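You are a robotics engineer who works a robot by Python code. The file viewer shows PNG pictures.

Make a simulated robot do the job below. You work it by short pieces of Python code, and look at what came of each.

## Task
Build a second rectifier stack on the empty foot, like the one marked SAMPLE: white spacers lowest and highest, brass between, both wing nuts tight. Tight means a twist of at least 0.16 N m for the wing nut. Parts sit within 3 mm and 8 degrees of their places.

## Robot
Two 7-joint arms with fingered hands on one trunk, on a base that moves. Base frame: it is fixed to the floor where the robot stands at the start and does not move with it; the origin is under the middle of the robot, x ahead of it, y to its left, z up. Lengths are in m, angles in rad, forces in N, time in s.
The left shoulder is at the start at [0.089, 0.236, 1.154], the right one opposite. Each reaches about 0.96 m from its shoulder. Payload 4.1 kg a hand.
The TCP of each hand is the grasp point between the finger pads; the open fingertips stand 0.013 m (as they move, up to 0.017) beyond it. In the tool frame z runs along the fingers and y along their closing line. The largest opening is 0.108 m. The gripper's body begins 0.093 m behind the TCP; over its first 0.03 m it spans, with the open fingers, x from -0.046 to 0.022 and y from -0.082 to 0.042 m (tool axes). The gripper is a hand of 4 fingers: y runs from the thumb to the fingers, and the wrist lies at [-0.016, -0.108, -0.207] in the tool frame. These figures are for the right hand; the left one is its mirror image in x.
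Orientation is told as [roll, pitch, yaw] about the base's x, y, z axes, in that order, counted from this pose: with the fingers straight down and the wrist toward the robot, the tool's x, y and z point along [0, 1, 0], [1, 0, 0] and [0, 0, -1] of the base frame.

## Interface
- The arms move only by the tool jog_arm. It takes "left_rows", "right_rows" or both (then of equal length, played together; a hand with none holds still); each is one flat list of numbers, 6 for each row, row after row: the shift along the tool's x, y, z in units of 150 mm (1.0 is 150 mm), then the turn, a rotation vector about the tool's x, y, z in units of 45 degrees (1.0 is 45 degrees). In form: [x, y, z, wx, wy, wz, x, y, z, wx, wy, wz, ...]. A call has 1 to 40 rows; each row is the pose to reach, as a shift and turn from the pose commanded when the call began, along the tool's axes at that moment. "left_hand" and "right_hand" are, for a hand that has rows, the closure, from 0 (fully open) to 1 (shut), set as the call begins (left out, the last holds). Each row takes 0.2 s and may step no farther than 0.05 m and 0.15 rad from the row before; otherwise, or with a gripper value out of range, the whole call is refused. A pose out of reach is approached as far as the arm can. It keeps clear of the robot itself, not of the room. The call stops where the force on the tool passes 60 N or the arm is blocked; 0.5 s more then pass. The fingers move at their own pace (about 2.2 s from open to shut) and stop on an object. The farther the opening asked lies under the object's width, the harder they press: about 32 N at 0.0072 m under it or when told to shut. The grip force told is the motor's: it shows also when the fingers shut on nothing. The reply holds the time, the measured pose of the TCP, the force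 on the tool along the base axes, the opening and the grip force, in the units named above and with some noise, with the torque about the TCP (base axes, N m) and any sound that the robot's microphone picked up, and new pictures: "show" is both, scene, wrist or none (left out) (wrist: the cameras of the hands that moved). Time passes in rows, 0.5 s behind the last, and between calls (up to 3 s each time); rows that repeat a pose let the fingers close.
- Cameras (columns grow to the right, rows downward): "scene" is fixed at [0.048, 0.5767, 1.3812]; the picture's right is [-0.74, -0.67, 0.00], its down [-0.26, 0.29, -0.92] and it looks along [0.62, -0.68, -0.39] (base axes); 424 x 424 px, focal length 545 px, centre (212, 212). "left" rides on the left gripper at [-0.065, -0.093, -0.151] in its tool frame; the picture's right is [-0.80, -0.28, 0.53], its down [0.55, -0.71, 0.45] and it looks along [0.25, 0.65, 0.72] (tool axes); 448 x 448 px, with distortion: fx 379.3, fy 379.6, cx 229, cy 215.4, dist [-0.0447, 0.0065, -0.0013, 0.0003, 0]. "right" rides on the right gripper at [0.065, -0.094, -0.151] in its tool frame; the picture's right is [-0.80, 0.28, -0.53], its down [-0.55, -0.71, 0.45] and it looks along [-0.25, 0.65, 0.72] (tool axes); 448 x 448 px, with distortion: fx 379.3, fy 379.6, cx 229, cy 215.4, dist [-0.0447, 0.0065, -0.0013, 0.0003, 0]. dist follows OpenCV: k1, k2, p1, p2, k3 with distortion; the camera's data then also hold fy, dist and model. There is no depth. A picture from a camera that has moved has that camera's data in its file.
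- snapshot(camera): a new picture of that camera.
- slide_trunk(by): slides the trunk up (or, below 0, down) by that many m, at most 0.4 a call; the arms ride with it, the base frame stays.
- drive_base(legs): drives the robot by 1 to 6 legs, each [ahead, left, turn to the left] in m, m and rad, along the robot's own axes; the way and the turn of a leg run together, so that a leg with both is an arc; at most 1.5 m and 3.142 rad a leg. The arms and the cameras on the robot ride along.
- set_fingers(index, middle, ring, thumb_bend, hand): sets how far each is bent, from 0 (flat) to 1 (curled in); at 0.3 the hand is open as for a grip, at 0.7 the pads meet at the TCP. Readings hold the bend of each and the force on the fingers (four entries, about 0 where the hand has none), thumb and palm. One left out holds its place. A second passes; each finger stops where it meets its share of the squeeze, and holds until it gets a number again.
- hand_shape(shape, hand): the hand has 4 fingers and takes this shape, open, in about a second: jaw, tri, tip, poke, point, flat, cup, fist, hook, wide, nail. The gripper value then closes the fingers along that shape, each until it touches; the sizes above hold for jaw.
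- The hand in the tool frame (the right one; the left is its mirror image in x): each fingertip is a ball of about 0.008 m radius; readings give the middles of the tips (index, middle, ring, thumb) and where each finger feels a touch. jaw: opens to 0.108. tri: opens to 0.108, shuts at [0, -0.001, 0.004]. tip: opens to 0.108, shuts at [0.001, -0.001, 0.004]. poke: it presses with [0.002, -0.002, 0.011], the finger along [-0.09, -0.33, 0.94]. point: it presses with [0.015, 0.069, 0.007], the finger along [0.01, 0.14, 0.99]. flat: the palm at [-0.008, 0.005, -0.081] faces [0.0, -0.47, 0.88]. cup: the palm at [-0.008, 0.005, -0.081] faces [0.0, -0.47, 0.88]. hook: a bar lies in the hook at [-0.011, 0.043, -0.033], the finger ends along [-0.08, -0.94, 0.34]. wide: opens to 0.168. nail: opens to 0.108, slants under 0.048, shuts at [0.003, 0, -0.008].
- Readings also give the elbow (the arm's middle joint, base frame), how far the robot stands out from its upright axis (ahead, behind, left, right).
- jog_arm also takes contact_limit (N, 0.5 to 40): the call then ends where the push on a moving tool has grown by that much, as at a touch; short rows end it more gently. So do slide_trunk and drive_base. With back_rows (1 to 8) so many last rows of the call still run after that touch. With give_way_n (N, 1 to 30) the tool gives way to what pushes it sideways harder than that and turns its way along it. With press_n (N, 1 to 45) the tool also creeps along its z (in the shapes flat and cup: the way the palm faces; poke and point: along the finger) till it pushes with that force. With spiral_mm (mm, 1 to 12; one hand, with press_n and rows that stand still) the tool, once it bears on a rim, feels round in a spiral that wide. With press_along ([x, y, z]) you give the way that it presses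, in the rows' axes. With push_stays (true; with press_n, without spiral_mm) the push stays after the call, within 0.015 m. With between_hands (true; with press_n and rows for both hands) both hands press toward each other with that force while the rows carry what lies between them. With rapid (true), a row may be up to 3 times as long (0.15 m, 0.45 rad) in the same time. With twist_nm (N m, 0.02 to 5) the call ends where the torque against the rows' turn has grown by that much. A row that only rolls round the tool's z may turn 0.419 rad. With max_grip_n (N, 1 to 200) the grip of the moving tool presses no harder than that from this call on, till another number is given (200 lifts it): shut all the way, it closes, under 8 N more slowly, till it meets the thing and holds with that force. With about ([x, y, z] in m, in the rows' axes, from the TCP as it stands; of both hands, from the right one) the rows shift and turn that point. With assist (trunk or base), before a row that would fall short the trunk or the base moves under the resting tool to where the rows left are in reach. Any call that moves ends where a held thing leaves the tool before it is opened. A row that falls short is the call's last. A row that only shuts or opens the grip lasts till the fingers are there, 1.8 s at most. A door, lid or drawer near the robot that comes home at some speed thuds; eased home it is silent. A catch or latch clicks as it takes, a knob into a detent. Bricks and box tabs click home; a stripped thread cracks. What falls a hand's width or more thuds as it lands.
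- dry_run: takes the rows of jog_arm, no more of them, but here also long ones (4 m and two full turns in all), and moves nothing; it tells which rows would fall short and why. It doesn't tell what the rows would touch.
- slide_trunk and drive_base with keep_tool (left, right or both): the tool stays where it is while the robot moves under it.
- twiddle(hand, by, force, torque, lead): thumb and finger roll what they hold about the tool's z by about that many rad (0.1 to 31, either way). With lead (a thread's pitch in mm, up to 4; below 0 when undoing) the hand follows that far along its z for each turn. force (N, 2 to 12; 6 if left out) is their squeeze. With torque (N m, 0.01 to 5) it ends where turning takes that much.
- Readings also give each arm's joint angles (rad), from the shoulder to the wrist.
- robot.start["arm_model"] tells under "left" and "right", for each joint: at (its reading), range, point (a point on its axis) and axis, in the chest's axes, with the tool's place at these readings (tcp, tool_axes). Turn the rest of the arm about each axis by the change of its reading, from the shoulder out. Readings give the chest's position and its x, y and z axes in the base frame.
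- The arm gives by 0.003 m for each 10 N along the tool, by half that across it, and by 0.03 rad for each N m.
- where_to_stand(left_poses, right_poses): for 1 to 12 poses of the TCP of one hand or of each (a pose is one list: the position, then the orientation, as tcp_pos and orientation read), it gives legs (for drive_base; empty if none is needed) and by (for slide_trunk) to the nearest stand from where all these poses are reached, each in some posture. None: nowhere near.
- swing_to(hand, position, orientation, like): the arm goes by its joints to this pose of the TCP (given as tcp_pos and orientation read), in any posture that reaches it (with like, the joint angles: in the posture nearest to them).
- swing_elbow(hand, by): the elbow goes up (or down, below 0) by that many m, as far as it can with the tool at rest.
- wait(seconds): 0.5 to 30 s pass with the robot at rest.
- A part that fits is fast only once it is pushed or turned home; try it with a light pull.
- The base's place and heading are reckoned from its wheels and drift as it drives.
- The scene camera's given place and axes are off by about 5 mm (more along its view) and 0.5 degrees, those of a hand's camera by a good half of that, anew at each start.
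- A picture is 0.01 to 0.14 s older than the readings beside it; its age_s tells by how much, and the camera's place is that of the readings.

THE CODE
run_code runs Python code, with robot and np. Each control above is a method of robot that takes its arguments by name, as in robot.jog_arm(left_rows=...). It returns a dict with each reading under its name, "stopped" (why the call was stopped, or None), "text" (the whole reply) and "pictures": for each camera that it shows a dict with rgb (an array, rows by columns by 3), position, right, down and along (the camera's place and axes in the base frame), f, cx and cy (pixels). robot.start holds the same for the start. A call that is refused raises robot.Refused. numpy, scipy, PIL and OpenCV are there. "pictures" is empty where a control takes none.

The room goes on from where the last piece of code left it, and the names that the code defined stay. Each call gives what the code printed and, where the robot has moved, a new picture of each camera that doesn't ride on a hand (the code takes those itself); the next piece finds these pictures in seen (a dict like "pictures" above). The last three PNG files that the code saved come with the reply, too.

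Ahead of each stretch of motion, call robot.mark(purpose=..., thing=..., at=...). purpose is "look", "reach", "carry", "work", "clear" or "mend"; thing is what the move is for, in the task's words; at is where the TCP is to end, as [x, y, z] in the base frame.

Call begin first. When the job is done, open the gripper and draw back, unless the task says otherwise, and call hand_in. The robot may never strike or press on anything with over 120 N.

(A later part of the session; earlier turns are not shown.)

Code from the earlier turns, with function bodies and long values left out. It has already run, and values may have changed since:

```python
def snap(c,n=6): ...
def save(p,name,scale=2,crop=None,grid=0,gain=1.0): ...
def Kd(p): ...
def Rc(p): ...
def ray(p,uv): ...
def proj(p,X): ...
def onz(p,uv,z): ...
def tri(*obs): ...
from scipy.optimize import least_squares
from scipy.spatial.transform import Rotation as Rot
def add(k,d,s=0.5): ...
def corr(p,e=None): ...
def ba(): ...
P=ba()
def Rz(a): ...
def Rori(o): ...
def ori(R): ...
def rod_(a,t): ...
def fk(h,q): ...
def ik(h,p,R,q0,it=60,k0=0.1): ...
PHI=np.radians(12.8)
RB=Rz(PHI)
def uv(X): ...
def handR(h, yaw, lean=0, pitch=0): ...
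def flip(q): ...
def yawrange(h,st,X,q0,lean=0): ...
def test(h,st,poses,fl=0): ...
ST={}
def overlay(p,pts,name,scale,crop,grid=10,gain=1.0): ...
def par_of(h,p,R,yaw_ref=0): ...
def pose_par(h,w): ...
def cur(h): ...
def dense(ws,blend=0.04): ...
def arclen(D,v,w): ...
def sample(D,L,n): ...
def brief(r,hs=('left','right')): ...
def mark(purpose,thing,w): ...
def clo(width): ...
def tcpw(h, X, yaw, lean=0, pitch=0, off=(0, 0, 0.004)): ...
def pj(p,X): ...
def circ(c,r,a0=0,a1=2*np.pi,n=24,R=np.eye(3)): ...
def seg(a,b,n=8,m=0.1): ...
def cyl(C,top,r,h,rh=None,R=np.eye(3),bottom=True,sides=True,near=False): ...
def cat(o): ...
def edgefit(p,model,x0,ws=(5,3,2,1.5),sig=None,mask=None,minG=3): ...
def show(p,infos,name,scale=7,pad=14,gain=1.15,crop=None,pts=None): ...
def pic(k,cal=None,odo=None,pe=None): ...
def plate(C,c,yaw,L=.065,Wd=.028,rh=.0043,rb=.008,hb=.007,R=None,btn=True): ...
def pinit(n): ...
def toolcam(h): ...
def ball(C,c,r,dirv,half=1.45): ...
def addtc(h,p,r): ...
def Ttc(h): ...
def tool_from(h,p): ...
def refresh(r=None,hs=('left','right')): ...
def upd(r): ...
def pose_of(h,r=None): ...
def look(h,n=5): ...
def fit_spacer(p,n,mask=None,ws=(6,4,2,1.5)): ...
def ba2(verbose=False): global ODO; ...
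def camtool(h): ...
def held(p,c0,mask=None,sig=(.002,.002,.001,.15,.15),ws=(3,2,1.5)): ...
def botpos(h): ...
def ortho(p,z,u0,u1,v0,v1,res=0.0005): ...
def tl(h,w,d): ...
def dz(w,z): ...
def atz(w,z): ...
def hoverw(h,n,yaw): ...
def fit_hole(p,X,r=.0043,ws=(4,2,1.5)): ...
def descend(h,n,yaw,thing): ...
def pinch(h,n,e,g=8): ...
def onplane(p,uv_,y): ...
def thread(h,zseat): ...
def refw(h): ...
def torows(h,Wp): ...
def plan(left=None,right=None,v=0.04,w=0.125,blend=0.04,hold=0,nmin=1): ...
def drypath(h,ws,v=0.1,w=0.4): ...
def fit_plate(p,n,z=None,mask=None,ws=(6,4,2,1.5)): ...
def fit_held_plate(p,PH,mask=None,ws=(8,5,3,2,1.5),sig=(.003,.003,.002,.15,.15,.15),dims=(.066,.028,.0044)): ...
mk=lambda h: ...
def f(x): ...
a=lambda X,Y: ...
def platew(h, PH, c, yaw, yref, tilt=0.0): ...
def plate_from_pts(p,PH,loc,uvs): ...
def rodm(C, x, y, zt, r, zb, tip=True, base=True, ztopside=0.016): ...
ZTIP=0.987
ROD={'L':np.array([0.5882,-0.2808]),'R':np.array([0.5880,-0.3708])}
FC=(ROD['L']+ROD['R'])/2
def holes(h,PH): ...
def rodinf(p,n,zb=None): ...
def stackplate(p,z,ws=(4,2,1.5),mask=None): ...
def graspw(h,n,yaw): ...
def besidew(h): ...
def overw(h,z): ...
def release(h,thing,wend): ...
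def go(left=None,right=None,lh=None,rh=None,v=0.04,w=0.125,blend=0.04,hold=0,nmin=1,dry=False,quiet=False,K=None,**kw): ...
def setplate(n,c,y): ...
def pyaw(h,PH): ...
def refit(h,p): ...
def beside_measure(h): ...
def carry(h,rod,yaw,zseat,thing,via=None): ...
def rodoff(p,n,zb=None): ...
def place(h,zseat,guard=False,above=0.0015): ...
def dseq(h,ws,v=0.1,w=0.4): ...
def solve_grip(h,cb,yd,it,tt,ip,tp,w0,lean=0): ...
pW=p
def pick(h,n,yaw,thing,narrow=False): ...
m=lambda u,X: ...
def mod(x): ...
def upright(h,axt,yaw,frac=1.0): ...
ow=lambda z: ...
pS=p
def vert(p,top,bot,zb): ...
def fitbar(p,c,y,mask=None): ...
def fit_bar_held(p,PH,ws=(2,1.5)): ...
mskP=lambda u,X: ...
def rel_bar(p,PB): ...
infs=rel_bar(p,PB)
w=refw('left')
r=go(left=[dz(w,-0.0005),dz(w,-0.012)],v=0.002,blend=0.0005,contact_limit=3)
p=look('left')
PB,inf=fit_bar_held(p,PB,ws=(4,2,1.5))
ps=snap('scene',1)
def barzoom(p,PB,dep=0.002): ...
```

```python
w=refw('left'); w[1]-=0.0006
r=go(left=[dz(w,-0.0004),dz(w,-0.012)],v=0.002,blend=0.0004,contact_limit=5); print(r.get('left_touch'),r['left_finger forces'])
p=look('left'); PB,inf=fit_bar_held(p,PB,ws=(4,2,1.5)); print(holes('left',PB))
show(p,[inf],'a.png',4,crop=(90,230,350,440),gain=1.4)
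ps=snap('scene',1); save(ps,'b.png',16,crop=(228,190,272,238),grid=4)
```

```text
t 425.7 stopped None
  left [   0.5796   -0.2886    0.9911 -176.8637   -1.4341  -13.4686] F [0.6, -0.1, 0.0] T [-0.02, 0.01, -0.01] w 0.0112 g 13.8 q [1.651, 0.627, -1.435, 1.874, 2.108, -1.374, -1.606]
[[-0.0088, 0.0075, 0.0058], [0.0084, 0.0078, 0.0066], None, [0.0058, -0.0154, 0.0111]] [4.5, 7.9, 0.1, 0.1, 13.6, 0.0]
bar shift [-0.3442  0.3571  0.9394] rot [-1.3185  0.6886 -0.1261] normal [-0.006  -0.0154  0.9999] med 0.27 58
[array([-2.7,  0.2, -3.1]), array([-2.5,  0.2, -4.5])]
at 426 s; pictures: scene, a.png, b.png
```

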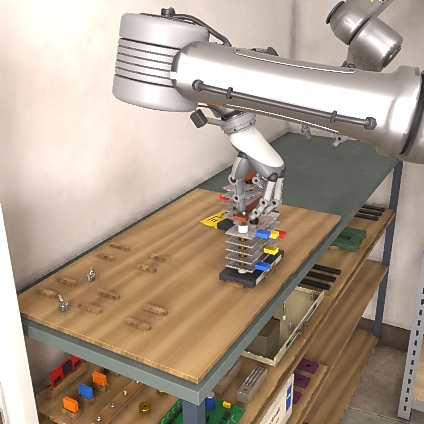

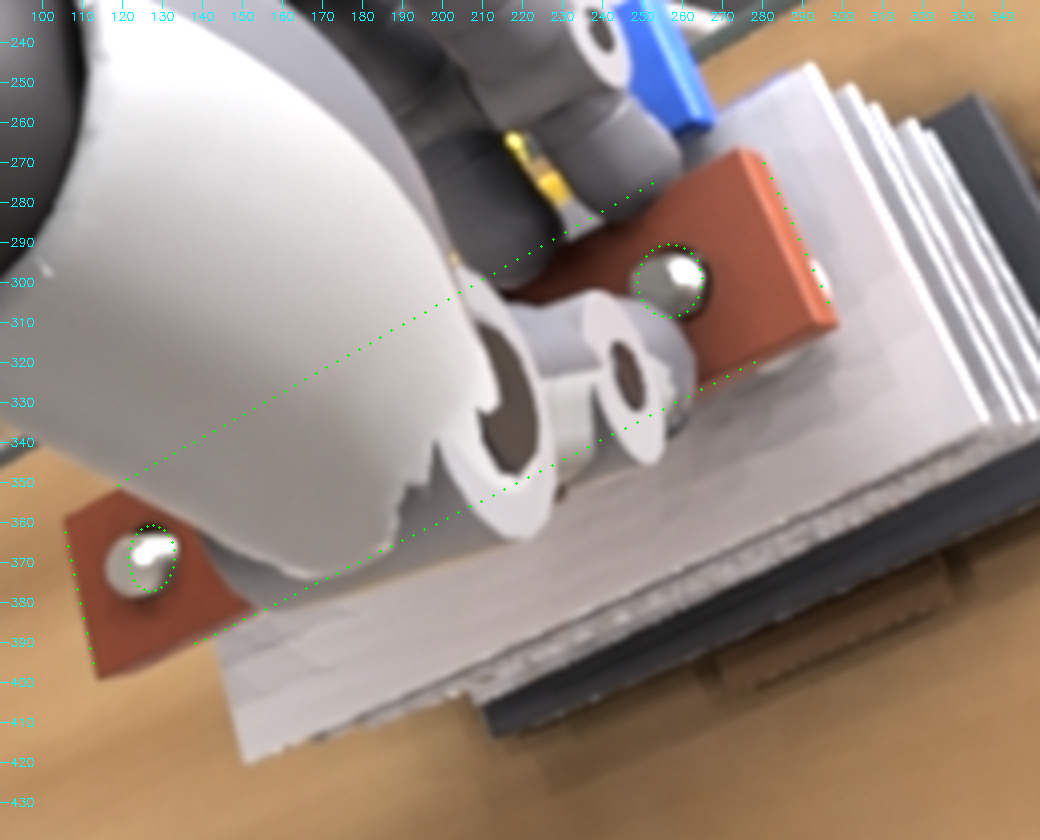

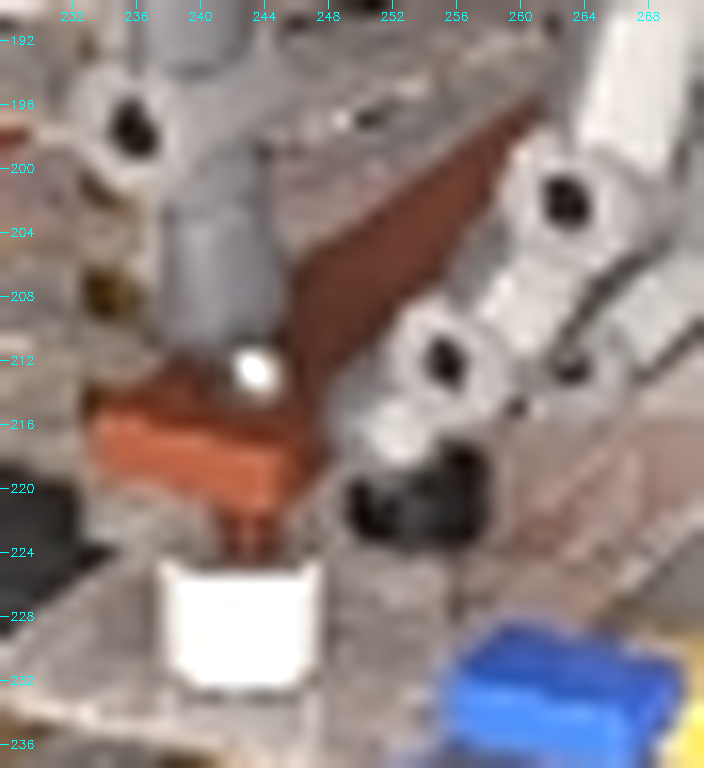

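```python
w=refw('left')
r=go(left=[dz(w,-0.009)],v=0.0025,contact_limit=3); print(r.get('left_touch'),r['left_finger forces'])
w0=refw('left'); mark('clear','clamp bar',dz(w0,0.04))
r=go(left=[w0],lh=clo(0.034),hold=2); print(r.get('left_touch'),r['left_finger forces'])
p=look('left'); save(p,'a.png',4,crop=(90,230,350,440),gain=1.2)
ps=snap('scene',1); save(ps,'b.png',12,crop=(215,185,285,250),grid=4)
```

```text
t 427.3 stopped None
  left [   0.5797   -0.2896    0.9827 -176.9328   -1.4     -13.4342] F [1.0, -1.3, 0.5] T [0.0, 0.02, 0.01] w 0.0112 g 14.2 q [1.639, 0.621, -1.442, 1.874, 2.094, -1.367, -1.606]
[[-0.0087, 0.007, 0.0058], [0.0089, 0.0081, 0.0057], None, [0.0036, -0.0152, 0.0103]] [4.2, 7.7, 0.1, 0.0, 14.4, 0.0]
t 429.1 stopped None
  left [   0.5801   -0.2897    0.9822 -176.9305   -1.408   -13.4666] F [-0.9, 0.0, -0.3] T [-0.05, 0.01, 0.04] w 0.0347 g 0.0 q [1.637, 0.62, -1.442, 1.874, 2.093, -1.367, -1.606]
None [0.0, 0.0, 0.0, 0.0, 0.0, 0.0]
at 429 s; pictures: scene, a.png, b.png
```

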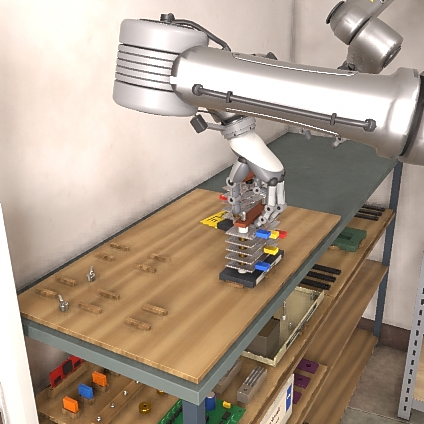

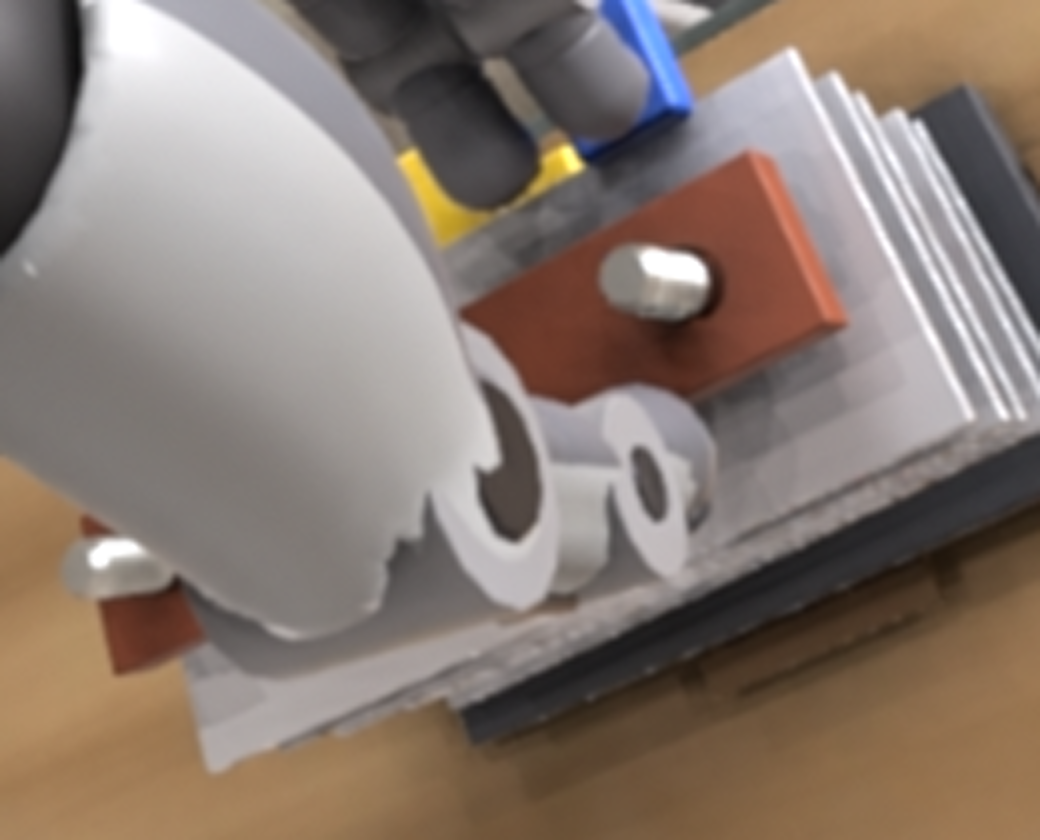

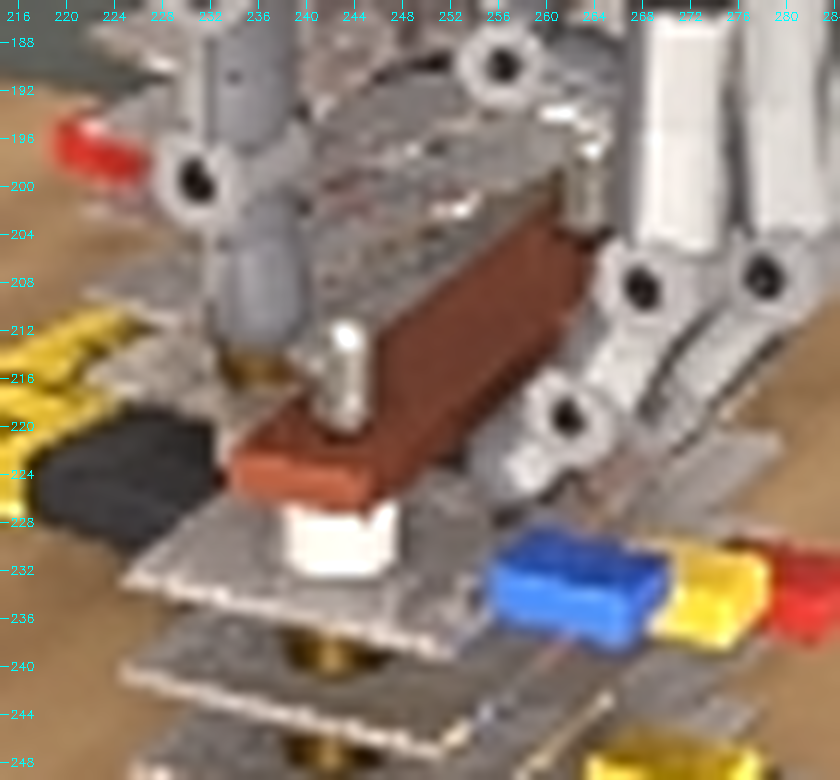

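```python
xh,infh=edgefit(pW,lambda x:[circ(np.r_[x[:2],0.860],x[2],n=48),circ(np.r_[x[:2],0.860],x[3],n=32)],np.r_[onz(pW,(379.5,397),0.86)[:2],0.008,0.004],ws=(2,1.5))
print(uv(np.r_[xh[:2],0]),xh[2:],infh['med'])
c1=np.r_[xh[:2],0.85]
pts={'tipR':(415.7,372.3),'tipL':(346.5,411),'kneeR':(407.7,377.5),'kneeL':(355,406),'rootR':(392.3,388.7),'rootL':(369,401.5)}
for k in ('tip','knee','root'):
    s=least_squares(lambda q:np.r_[pj(pW,c1+[q[1]*np.cos(q[0]),q[1]*np.sin(q[0]),q[2]])[0]-pts[k+'R'],pj(pW,c1+[-q[1]*np.cos(q[0]),-q[1]*np.sin(q[0]),q[2]])[0]-pts[k+'L']],[np.radians(-54)+PHI,.02,.015],x_scale=[1,.01,.01])
    print(k,np.degrees(s.x[0]-PHI),s.x[1:]*1000,s.fun.round(1))
save(pW,'a.png',8,crop=(135,385,215,448),grid=5)
# sample nut profile: points on the near face of the left wing and right wing
cS=onz(pS,(199.2,111.5),0.987); print(uv(cS))
sp={'Lbot':(183,132),'Ltop':(180,117),'Lknee':(184,114.5),'Lroot':(195,118),'Rtop':(216.5,95.5),'Rknee':(213,97),'Rbot':(219.7,108),'Rrootb':(212,119),'Rroot':(208,110)}
best=None
def wingpts(a):
    d=np.array([np.cos(a),np.sin(a),0]); n=np.array([-d[1],d[0],0]); n*=np.sign(n@(pS['position']-cS)); out={}
    for k,q in sp.items():
        B=onz(pS,q,0.9); v=B-pS['position']; lam=((cS+0.002*n-pS['position'])@n)/(v@n); X=pS['position']+lam*v; out[k]=np.array([(X-cS)@d,X[2]-0.9717])*1000
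    return out
for a in (-70,-60,-50,-40,-30):
    o=wingpts(np.radians(a)+PHI); print(a,{k:v.round(0).tolist() for k,v in o.items()})
```

```text
[ 0.8411 -0.1326  0.    ] [0.0081 0.004 ] 0.12822922789354413
tip -58.56135146731687 [18.6605 19.5301] [0.4 0.2 0.4 0.2]
knee -59.26888557334618 [14.0991 19.2499] [0.3 0.1 0.3 0.2]
root -58.97610090173957 [ 6.4034 13.7462] [-0.3 -0.2 -0.3 -0.2]
[ 0.7018 -0.4784  0.987 ]
-70 {'Lbot': [-34.0, 19.0], 'Ltop': [-32.0, 30.0], 'Lknee': [-26.0, 28.0], 'Lroot': [-13.0, 17.0], 'Rtop': [33.0, 11.0], 'Rknee': [25.0, 14.0], 'Rbot': [33.0, -0.0], 'Rrootb': [14.0, 1.0], 'Rroot': [11.0, 10.0]}
-60 {'Lbot': [-49.0, 28.0], 'Ltop': [-46.0, 37.0], 'Lknee': [-38.0, 34.0], 'Lroot': [-19.0, 21.0], 'Rtop': [52.0, 1.0], 'Rknee': [40.0, 6.0], 'Rbot': [53.0, -11.0], 'Rrootb': [21.0, -3.0], 'Rroot': [16.0, 7.0]}
-50 {'Lbot': [-88.0, 49.0], 'Ltop': [-84.0, 56.0], 'Lknee': [-71.0, 50.0], 'Lroot': [-39.0, 31.0], 'Rtop': [150.0, -43.0], 'Rknee': [107.0, -25.0], 'Rbot': [151.0, -60.0], 'Rrootb': [49.0, -19.0], 'Rroot': [38.0, -4.0]}
-40 {'Lbot': [-391.0, 211.0], 'Ltop': [-412.0, 215.0], 'Lknee': [-509.0, 262.0], 'Lroot': [322.0, -150.0], 'Rtop': [-214.0, 121.0], 'Rknee': [-206.0, 117.0], 'Rbot': [-214.0, 119.0], 'Rrootb': [-184.0, 102.0], 'Rroot': [-177.0, 101.0]}
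-30 {'Lbot': [107.0, -53.0], 'Ltop': [93.0, -29.0], 'Lknee': [63.0, -13.0], 'Lroot': [14.0, 4.0], 'Rtop': [-69.0, 55.0], 'Rknee': [-61.0, 51.0], 'Rbot': [-69.0, 47.0], 'Rrootb': [-44.0, 29.0], 'Rroot': [-39.0, 33.0]}
at 429 s; pictures: a.png
```

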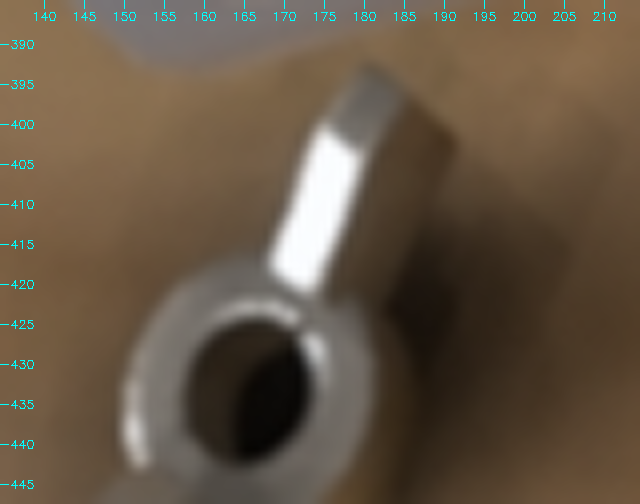

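```python
P['W1']=np.r_[xh[:2],0.860]; aW={'W1':-59.0}
w0=refw('left'); wu=dz(w0,0.045)
gw=np.r_[uv(P['W1'])[:2],0.867,-59,0,0]; hw=atz(gw,0.912)
path=[wu,np.r_[0.66,-0.24,1.04,-140,0,-8],np.r_[0.81,-0.145,0.98,-72,0,-1],hw]
W=dseq('left',path+[gw,[.82,-.14,.96,-50,0,0],[.60,-.27,1.02,0,0,0],[.588,-.281,1.0,0,0,0],[.588,-.281,1.0,-120,0,0],[.588,-.281,1.0,-240,0,0]],v=0.05,w=0.3)
mark('reach','wing nut',gw)
r=go(left=path,v=0.04,w=0.13,blend=0.025)
r=upd(robot.hand_shape(shape='tip',hand='left')); brief(r,['left'])
p=look('left'); save(p,'a.png',2)
```

```text
left 33 every row is in reach
t 434.3 stopped None
  left [  0.8415  -0.1318   0.9114 -59.0346  -0.0107  -0.1326] F [0.4, 0.0, 0.1] T [-0.04, 0.01, -0.02] w 0.0347 g 0.0 q [1.518, 0.817, -1.724, 1.349, 2.075, -0.559, -0.461]
t 435.2 stopped None
  left [  0.8415  -0.1318   0.9115 -59.0383  -0.0088  -0.1368] F [-0.8, 0.4, 0.2] T [-0.02, 0.03, -0.02] w 0.1017 g 0.2 q [1.518, 0.817, -1.726, 1.349, 2.075, -0.559, -0.461]
at 435 s; pictures: scene, a.png
```

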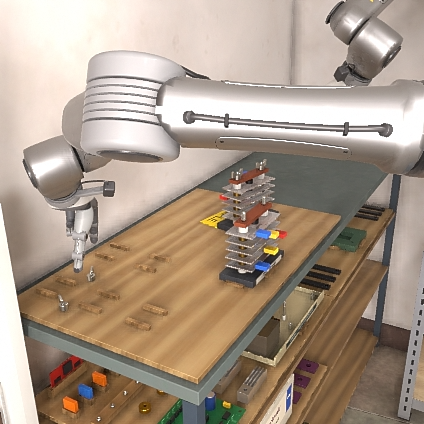

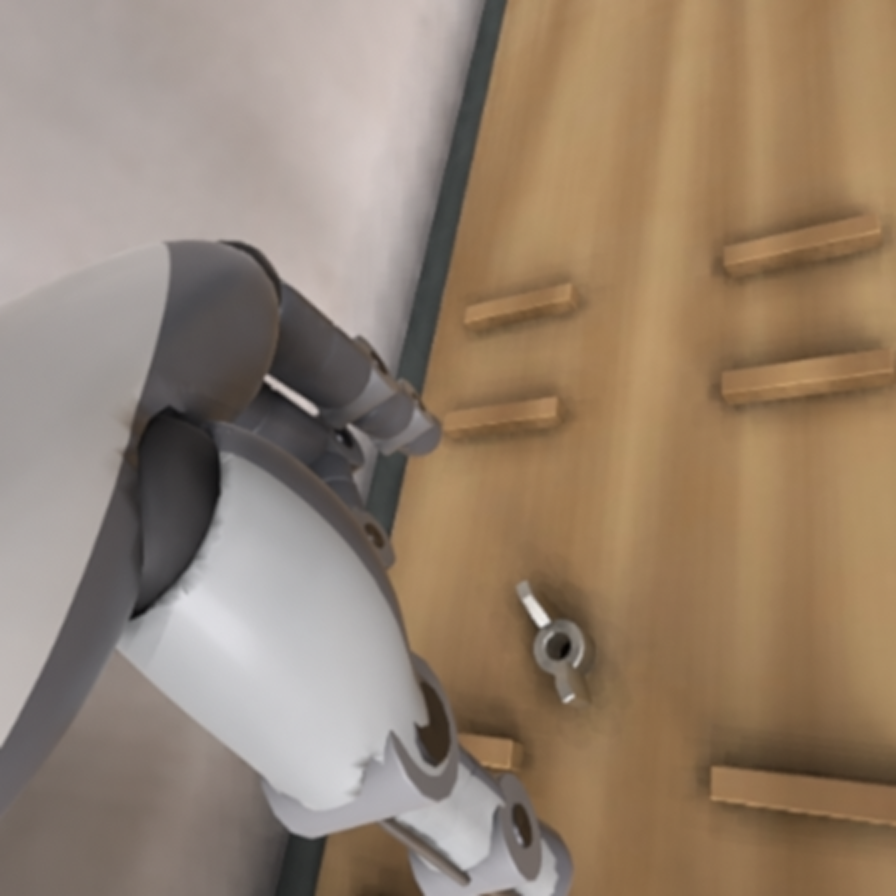

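```python
HH=0.0105
def nutm(c,Rm,hh=None):
    # c: centre of the hub's top; Rm: x along the wings, z up
    o=[circ(c,0.0081,n=40,R=Rm),circ(c,0.004,n=24,R=Rm)]
    for s in(1,-1):
        for t_ in(1,-1):
            f=lambda r,z:c+Rm@np.array([s*r,t_*0.0018,z])
            o+=[seg(f(.009,.0051),f(.014,.0092),5),seg(f(.014,.0092),f(.0188,.0092),5)]
        o.append(seg(c+Rm@[s*.0188,-.0015,.0092],c+Rm@[s*.0188,.0015,.0092],4))
    return o
def fit_nut(p,c,a,ws=(4,2,1.5),mask=None,sigz=0.0003):
    x,inf=edgefit(p,lambda x:nutm(x[:3],Rz(x[3])),np.r_[c,a],ws=ws,mask=mask,sig=np.array([.004,.004,sigz,.5]))
    print('nut',uv(x[:3]).round(4),'moved',((x[:3]-c)*1000).round(1),'ang',round(np.degrees(x[3]-PHI),1),'med',round(inf['med'],2),inf['n']); return x[:3],x[3],inf
c,a,inf=fit_nut(p,P['W1'],np.radians(-59)+PHI); show(p,[inf],'a.png',10,12)
```

```text
nut [ 0.8396 -0.1298  0.8631] moved [-2.1  2.4  3.1] ang -58.8 med 0.26 109
at 435 s; pictures: a.png
```

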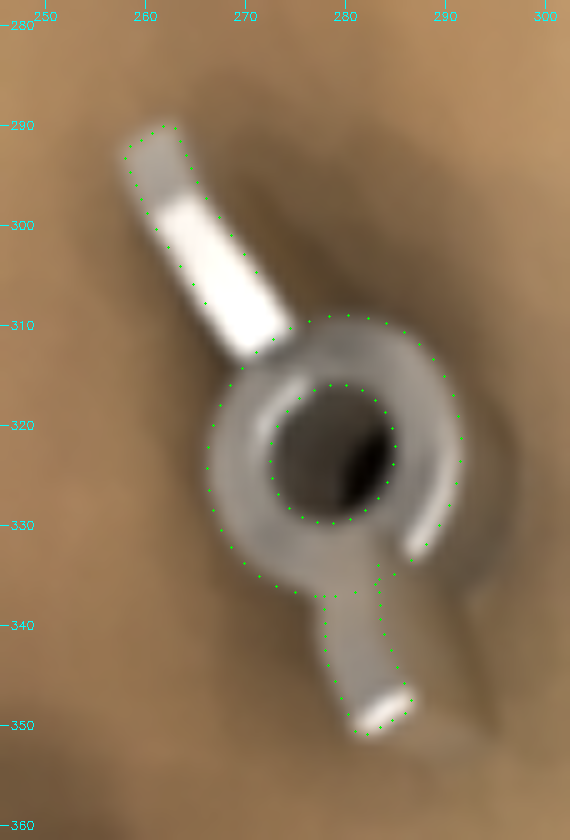

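```python
X=tri((pW,pj(pW,np.r_[xh[:2],0.86])[0]),(p,pj(p,c)[0])); print(uv(X[0]),X[1])
ZH=0.861; c=onz(p,pj(p,c)[0],ZH); print(uv(c))
def nutgrip(cb,adeg,zball):
    IT=np.array([-0.0003,0.026,0.0042]); TT=np.array([0.002,-0.026,0.0025])
    return solve_grip('left',np.r_[cb[:2],zball],adeg,IT,TT,np.array([0.026,0,0]),np.array([-0.026,0,0]),np.r_[cb[:2],zball,adeg])
gw=nutgrip(uv(c),np.degrees(a-PHI),0.8635); print(gw)
gw[5]=0
r=go(left=[dz(gw,0.018),gw],v=0.0075,lh=clo(0.048),blend=0.008); print(r['left_fingertips'],r.get('left_touch'))
p=look('left'); c,a,inf=fit_nut(p,c,a,mask=lambda u,X:u[:,1]<318,sigz=0.00005); show(p,[inf],'a.png',7,30)
t,R=pose_of('left'); tips=np.array(r['left_fingertips']); print('tips in nut frame',[(Rz(a).T@(t+R@tips[i]-c)*1000).round(1) for i in (0,3)])
```

```text
[ 0.8417 -0.1318  0.8585] [array([-2.2, -0.7]), array([ 0.5, -1.7])]
[ 0.8407 -0.1303  0.861 ]
res [ 0.02 -0.03 -0.   -0.02  0.03  0.  ]
[  0.8399  -0.1307   0.8668 -56.2281   0.       1.8725]
t 437.4 stopped None
  left [  0.8397  -0.1303   0.8676 -56.5357   0.0291  -0.2362] F [-0.7, 0.4, -0.6] T [-0.01, 0.01, 0.01] w 0.0476 g 0.1 q [1.485, 0.784, -1.791, 1.335, 2.053, -0.457, -0.415]
[[0.0, 0.0306, 0.0046], [0.01, -0.0044, -0.0506], [0.0269, -0.0076, -0.0601], [0.0022, -0.0326, 0.0036]] None
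nut [ 0.8387 -0.1293  0.861 ] moved [-2.2  0.6  0. ] ang -58.2 med 0.27 89
tips in nut frame [array([32. ,  1.2,  1.8]), array([-31.2,   1.6,   3.1])]
at 437 s; pictures: scene, a.png
```

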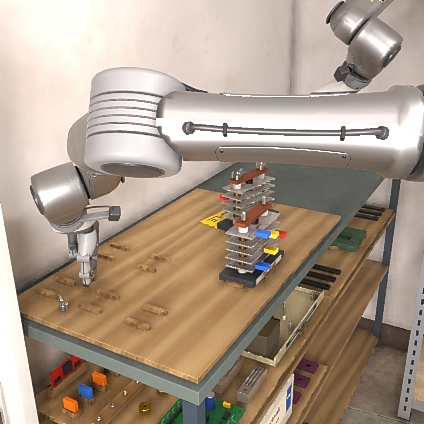

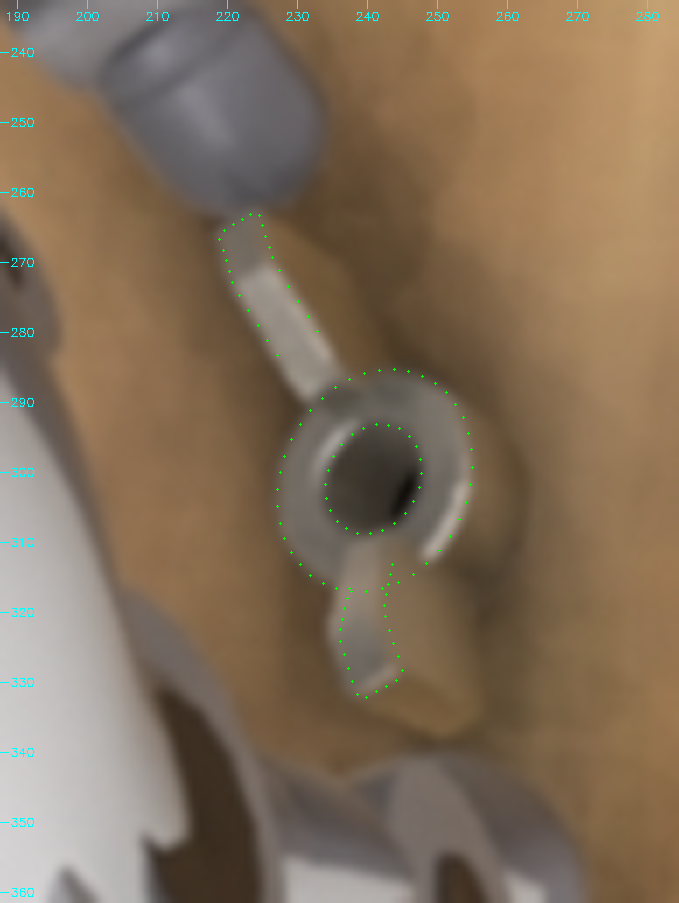

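```python
w=refw('left'); w[:3]+=RB.T@Rz(a)@np.array([-0.0003,-0.0010,-0.0003])
r=go(left=[w],lh=1.0,max_grip_n=8,nmin=1,hold=3); print(r['left_fingertips'],r.get('left_touch'),r['left_finger forces'])
p=look('left'); c,a,inf=fit_nut(p,c,a,mask=lambda u,X:u[:,1]<318,sigz=0.00005); show(p,[inf],'a.png',7,30)
t,R=pose_of('left'); tips=np.array(r['left_fingertips']); print('tips in nut frame',[(Rz(a).T@(t+R@tips[i]-c)*1000).round(1) for i in (0,3)],'touch',[(Rz(a).T@(t+R@r['left_touch'][i]-c)*1000).round(1) for i in (0,3)])
```

```text
t 438.7 stopped None
  left [  0.8375  -0.1321   0.867  -56.4624  -0.0034  -0.0927] F [0.0, 0.2, -0.4] T [0.01, 0.02, 0.02] w 0.0364 g 8.2 q [1.487, 0.784, -1.798, 1.342, 2.047, -0.45, -0.407]
[[-0.0002, 0.0237, 0.0042], [0.0097, -0.0039, -0.0546], [0.0269, -0.0071, -0.0627], [0.0026, -0.0245, 0.0035]] [[0.0003, 0.0187, 0.0036], None, None, [0.0014, -0.0189, 0.0028]] [6.8, 0.1, 0.1, 0.0, 6.8, 0.0]
nut [ 0.8391 -0.1309  0.861 ] moved [ 0.8 -1.5  0. ] ang -57.1 med 0.17 86
tips in nut frame [array([23.8, -1.9,  1.8]), array([-24.4,   0.4,   2.5])] touch [array([18.8, -1.4,  2.4]), array([-18.8,  -0.8,   3.2])]
at 439 s; pictures: scene, a.png
```

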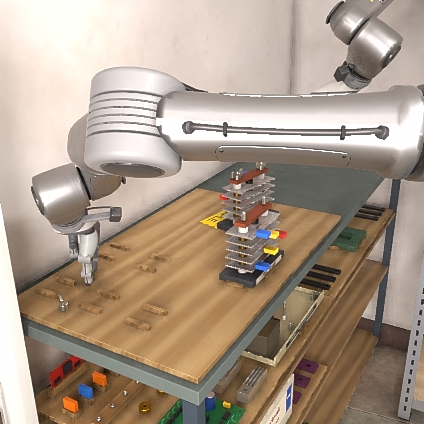

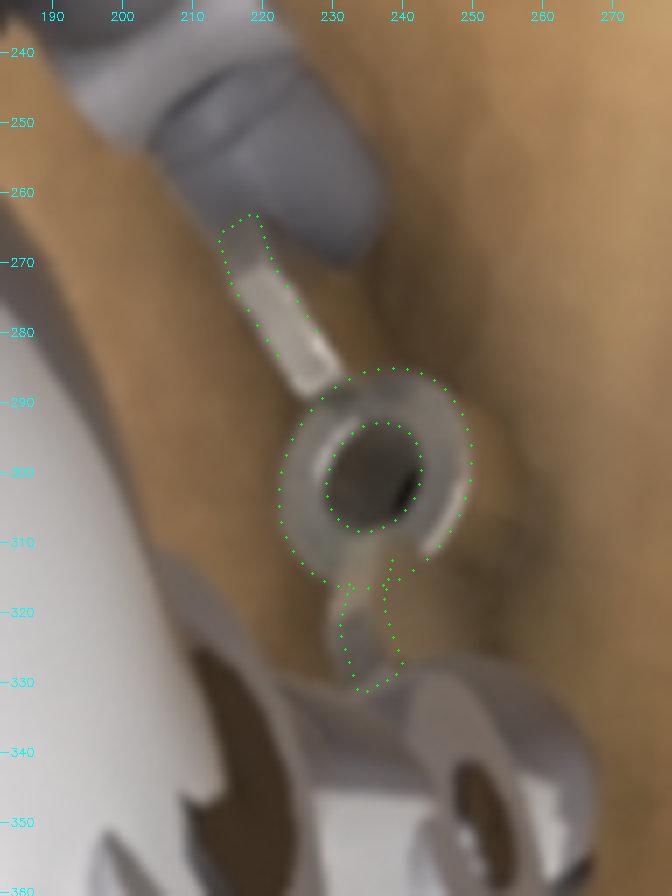

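```python
PN=dict(c=R.T@(c-t),R=R.T@Rz(a))
def fit_nut_held(p,PN,ws=(3,2,1.5),mask=None):
    t,R=p['tool']; c0=t+R@PN['c']; Rp=R@PN['R']
    RR=lambda x:Rp@Rot.from_rotvec(x[3:]).as_matrix()
    u0=pj(p,c0)[0]
    def mod(x):
        Rm=RR(x); cc=c0+x[:3]; o=nutm(cc,Rm); d=Rm.T@(p['position']-cc); az=np.arctan2(d[1],d[0])
        o.append(circ(cc-HH*Rm[:,2],0.0081,az+0.35,az+1.35,10,Rm)); o.append(circ(cc-HH*Rm[:,2],0.0081,az-1.35,az-0.35,10,Rm)); return o
    def m(u,X):
        k=(u[:,1]<u0[1]+16)&(u[:,1]>u0[1]-33); n=len(u); k[n-20:]&=(u[n-20:,0]>u0[0]+13); return k if mask is None else k&mask(u,X)
    x,inf=edgefit(p,mod,np.zeros(6),ws=ws,sig=np.array([.001,.001,.00005,.05,.05,.1]),mask=m)
    Rn=RR(x); print('nut shift',(x[:3]*1000).round(1),'rot',np.degrees(x[3:]).round(1),'axis',uv(Rn[:,2]).round(3),'med',round(inf['med'],2),inf['n'])
    return dict(c=R.T@(c0+x[:3]-t),R=R.T@Rn),inf
mark('carry','wing nut',np.r_[ROD['L'],1.0])
r=go(left=[dz(refw('left'),0.025)],v=0.007); print(r['left_fingertips'],r.get('left_touch'),r['left_finger forces'])
p=look('left'); PN,inf=fit_nut_held(p,PN); show(p,[inf],'a.png',7,30); print(PN['c']*1000)
```

```text
t 440.6 stopped None
  left [  0.8408  -0.1313   0.8915 -56.429   -0.0747  -0.0961] F [0.1, 0.7, 0.8] T [0.01, 0.02, 0.01] w 0.0343 g 7.9 q [1.518, 0.808, -1.785, 1.368, 2.044, -0.478, -0.386]
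[[-0.0002, 0.0237, 0.0042], [0.0093, -0.0024, -0.0631], [0.027, -0.0038, -0.0718], [0.0026, -0.0245, 0.0035]] [[-0.0003, 0.0189, 0.0042], None, None, [0.0016, -0.0191, 0.0036]] [7.8, 0.0, 0.0, 0.0, 7.8, 0.0]
nut shift [ 0.3  0.2 -0. ] rot [0.7 3.7 1.8] axis [ 0.025 -0.062  0.998] med 0.25 95
[ 2.2815 -0.0533  6.0106]
at 441 s; pictures: scene, a.png
```

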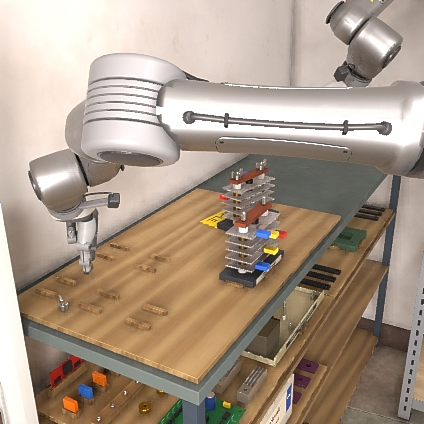

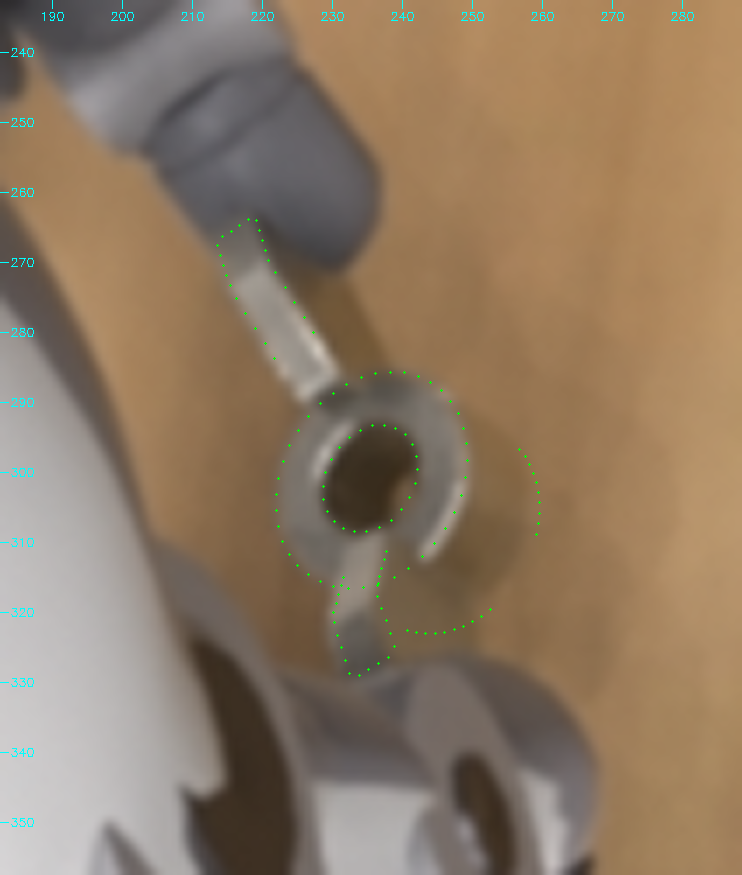

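```python
t,R=p['tool']; u0=pj(p,t+R@PN['c'])[0]; d_=R.T@(onz(p,u0,0.8)-p['position']); co=R.T@(p['position']-t)
PN=dict(c=co+d_*(0.0068-co[2])/d_[2],R=RB.T@handR('left',-56.46,0,-0.09)); PN['R']=PN['R'].T@Rz(np.radians(-57.0)); print(PN['c']*1000,PN['R'].round(3))
HH=0.010
print('elbows',uv(ST['right_elbow']),uv(ST['left_elbow']))
for y0,y1 in ((60,-300),(30,-270)):
    W=dseq('left',[[.82,-.14,.96,-40,0,0],[.60,-.27,1.02,y0,0,0],[.588,-.281,1.0,y0,0,0],[.588,-.281,1.0,y1,0,0]],v=0.08,w=0.28); print(W[[8,12,-6,-5,-4,-3,-2],3].round())
W=dseq('right',[[0.52,-0.74,1.06,-25,0,0]])
```

```text
[2.626  0.4133 6.8   ] [[-0.009  1.     0.   ]
 [ 1.     0.009 -0.002]
 [-0.002 -0.    -1.   ]]
elbows [ 0.3455 -0.7785  1.4615] [0.5201 0.1087 1.2576]
left 32 every row is in reach
[  52.  -13. -241. -258. -274. -288. -297.]
left 27 every row is in reach
[  -5.  -69. -213. -229. -244. -258. -267.]
right 4 every row is in reach
at 441 s; pictures: scene
```

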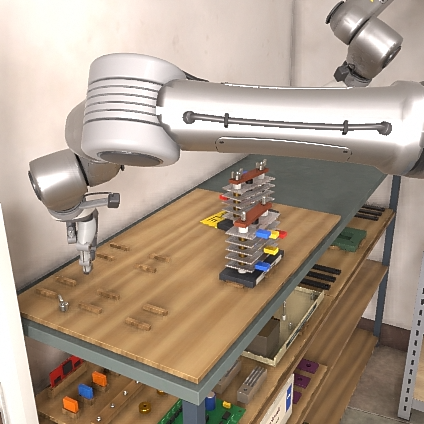

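```python
def nutbot(h='left'): t,R=pose_of(h); return uv(t+R@(PN['c']-HH*PN['R'][:,2]))
def nutw(xy,z,yaw,lean=0,pitch=0): return tcpw('left',np.r_[xy,z],yaw,lean,pitch,PN['c']-HH*PN['R'][:,2])
Y0=60
bw=tl('left',nutw(ROD['L'],ZTIP+0.007,Y0),[0.021,0.002,0]); print(bw)
w0=refw('left')
path=[dz(w0,0.06)+[-0.015,-0.005,0,15,0,0],np.r_[0.68,-0.22,1.03,25,0,0],dz(bw,0.008)+[0.012,0.008,0,-4,0,0],bw]
mark('carry','wing nut',nutw(ROD['L'],ZTIP,Y0))
r=go(left=path,right=[np.array([0.52,-0.74,1.06,-25,0,0])],v=0.032,w=0.125,blend=0.025); print(r['left_fingertips'],r.get('left_touch'),r['left_finger forces'],uv(r['left_elbow']))
p=look('left'); t,R=p['tool']; d,inf2=rodoff(p,'L',0.9717); show(p,[dict(u=pj(p,cat(nutm(t+R@PN['c'],R@PN['R']))[0])),inf2],'a.png',7,20); save(p,'b.png',2)
```

```text
[ 0.5731 -0.2703  1.0108 60.      0.      0.    ]
t 446.1 stopped None
  left [ 0.5714 -0.2716  1.0122 60.0367  0.1152 -0.2757] F [0.4, -0.1, 0.3] T [0.01, -0.01, 0.02] w 0.0336 g 8.2 q [2.279, 0.374, -2.039, 2.178, 1.782, -1.241, 2.99]
  right [  0.519   -0.7426   1.0596 -25.1056  -0.2655  -0.04  ] F [-0.2, 0.3, -0.4] T [-0.01, 0.0, 0.0] w 0.0576 g 0.0 q [2.138, 2.054, -2.119, 2.246, -1.951, 1.148, -2.042]
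[[-0.0012, 0.0244, 0.0038], [0.0093, -0.0024, -0.0631], [0.027, -0.0038, -0.0718], [0.0026, -0.0245, 0.0035]] [[0.0003, 0.019, 0.0044], None, None, [0.0006, -0.0189, 0.0029]] [7.7, 0.1, 0.1, 0.0, 7.6, 0.0] [ 0.4661 -0.1249  1.4779]
rod L seen off by [0.6 1.9] med 0.02
at 446 s; pictures: scene, a.png, b.png
```

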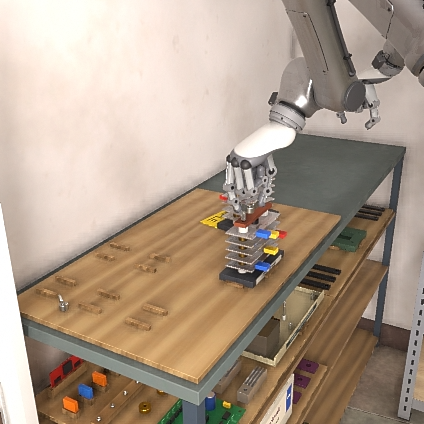

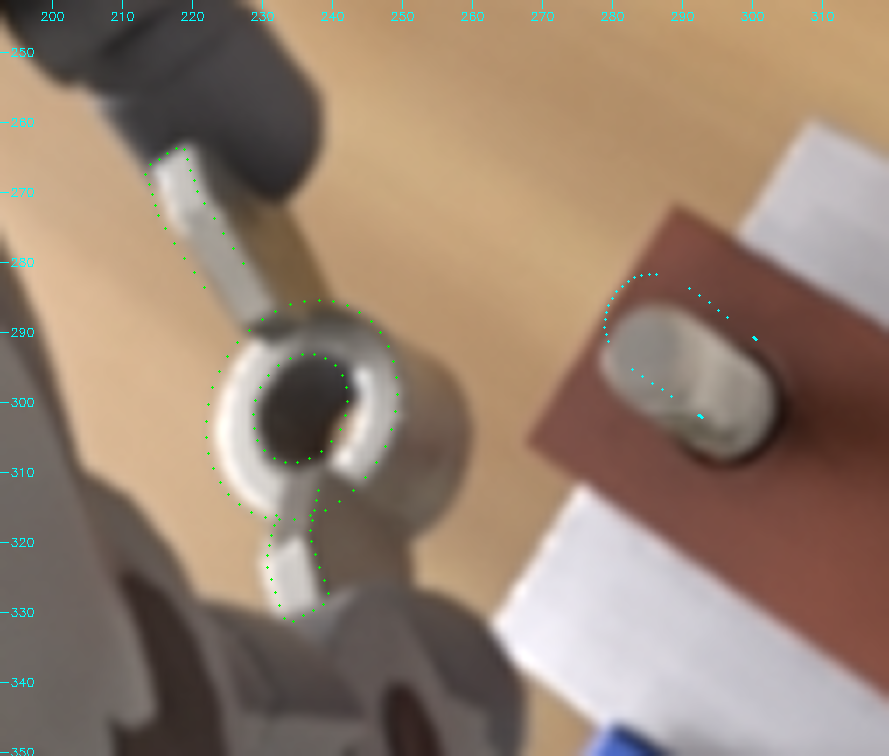

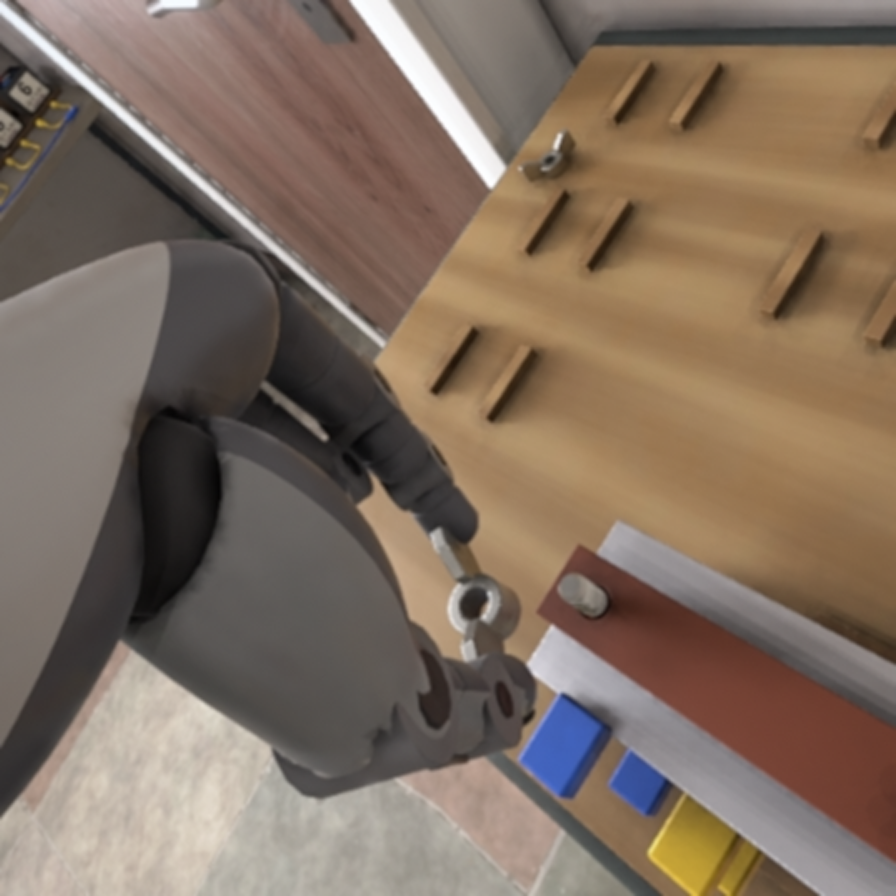

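```python
def rodm2(C,xy):
    top=np.r_[xy,ZTIP-0.0015]; o=cyl(C,top,0.0039,ZTIP-0.0015-0.9717,bottom=False,near=False) if False else []
    d=C-top; az=np.arctan2(d[1],d[0]); e=np.array([-np.sin(az),np.cos(az),0])*0.0039
    o=[seg(top+s*e,top+s*e-[0,0,0.012],10) for s in(1,-1)]
    o.append(circ(np.r_[xy,ZTIP],0.0029,az+np.pi-0.9,az+np.pi+0.9,10)); return o
def fit_rod2(p,q):
    x,inf=edgefit(p,lambda x:rodm2(p['position'],x),onz(p,q,ZTIP)[:2],ws=(2,1.5)); inf['col']=(0,255,255); return x,inf
xr,inf2=fit_rod2(p,(284.5,292)); print('rod',(uv(np.r_[xr,0])[:2]-ROD['L'])*1000,inf2['med'],inf2['n'])
xb,inf3=edgefit(p,lambda x:[circ(np.r_[x,0.9717],0.0044,n=30)],onz(p,(296.5,300.5),0.9717)[:2],ws=(2,1.5),mask=lambda u,X:u[:,0]+0.6*u[:,1]>296.5+0.6*300.5); print('bar hole',(uv(np.r_[xb,0])[:2]-ROD['L'])*1000,inf3['med'])
def fit_mouth(p,PN):
    t,R=p['tool']; Rm=R@PN['R']; b0=t+R@(PN['c']-HH*PN['R'][:,2]); d=Rm.T@(p['position']-b0); az=np.arctan2(d[1],d[0]); ub=pj(p,b0)[0]
    x,inf=edgefit(p,lambda x:[circ(b0+Rm@np.r_[x,0],0.008,az-np.pi/2-.2,az+np.pi/2+.2,40,Rm)],np.zeros(2),ws=(2.5,1.5),mask=lambda u,X:(u[:,0]>ub[0]+5))
    y,inft=edgefit(p,lambda x:[circ(b0+Rm@np.r_[x,HH],0.008,az+np.pi-1.2,az+np.pi+1.2,30,Rm),circ(b0+Rm@np.r_[x,HH],0.004,n=24,R=Rm)],np.zeros(2),ws=(2,1.5))
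    print('mouth shift (nut frame)',(x*1000).round(2),'top shift',(y*1000).round(2),round(inf['med'],2),round(inft['med'],2)); inf['col']=(255,255,0)
    return R.T@(b0+Rm@np.r_[x,0]-t),R.T@(b0+Rm@np.r_[y,HH]-t),[inf,inft]
mb,mt,infs=fit_mouth(p,PN); print(mb*1000,mt*1000)
show(p,infs+[inf2,inf3],'a.png',10,12)
```

```text
rod [-1.3114  0.5859] 0.23001522130292917 30
bar hole [-1.5375  0.7574] 0.21848938441892762
mouth shift (nut frame) [-0.54 -0.55] top shift [-0.51 -0.52] 0.04 0.18
[ 2.08   -0.1196 16.8008] [ 2.1109 -0.1042  6.8008]
at 446 s; pictures: a.png
```

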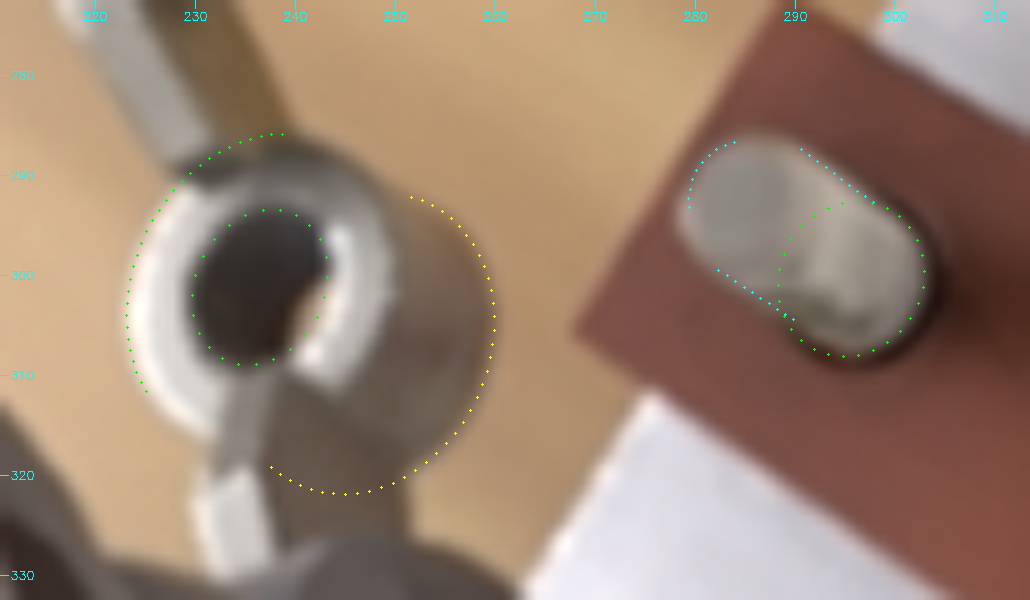

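```python
PN['c']=mt; aimN=uv(np.r_[xr,0])[:2]
off=refw('left')[:3]-cur('left')[:3]; print('ref-cur',off*1000)
w1=nutw(aimN,ZTIP+0.0025,Y0); w1[:3]+=0.7*off
r=go(left=[dz(w1,0.003)+[-0.004,0.002,0,0,0,0],w1],v=0.007,blend=0.003)
p=look('left'); t,R=p['tool']; mb,mt,infs=fit_mouth(p,PN)
def rodbase(p,xy):
    C=p['position']; b=np.r_[xy,0.9717]; d=C-b; az=np.arctan2(d[1],d[0]); return az
print('nut bottom - aim',(nutbot()-np.r_[aimN,ZTIP])*1000)
infr=dict(u=pj(p,cat(rodm2(p['position'],(RB@np.r_[aimN,0])[:2])+[circ(RB@np.r_[aimN,0.9717],0.0039,n=24)])[0]),col=(0,255,255))
show(p,infs+[infr],'a.png',12,14)
ps=snap('scene',1); save(ps,'b.png',14,crop=(220,190,275,235),grid=4)
```

```text
ref-cur [ 0.6606  0.5445 -0.5519]
t 448.5 stopped None
  left [ 0.5908 -0.2803  1.0058 59.97    0.2051 -0.257 ] F [-0.3, 0.2, -0.7] T [-0.01, 0.0, 0.01] w 0.0327 g 8.0 q [2.251, 0.353, -2.046, 2.108, 1.778, -1.25, 2.95]
mouth shift (nut frame) [-0.33 -0.33] top shift [-0.16 -0.06] 0.13 0.19
nut bottom - aim [2.1004 0.7813 2.0006]
at 449 s; pictures: scene, a.png, b.png
```

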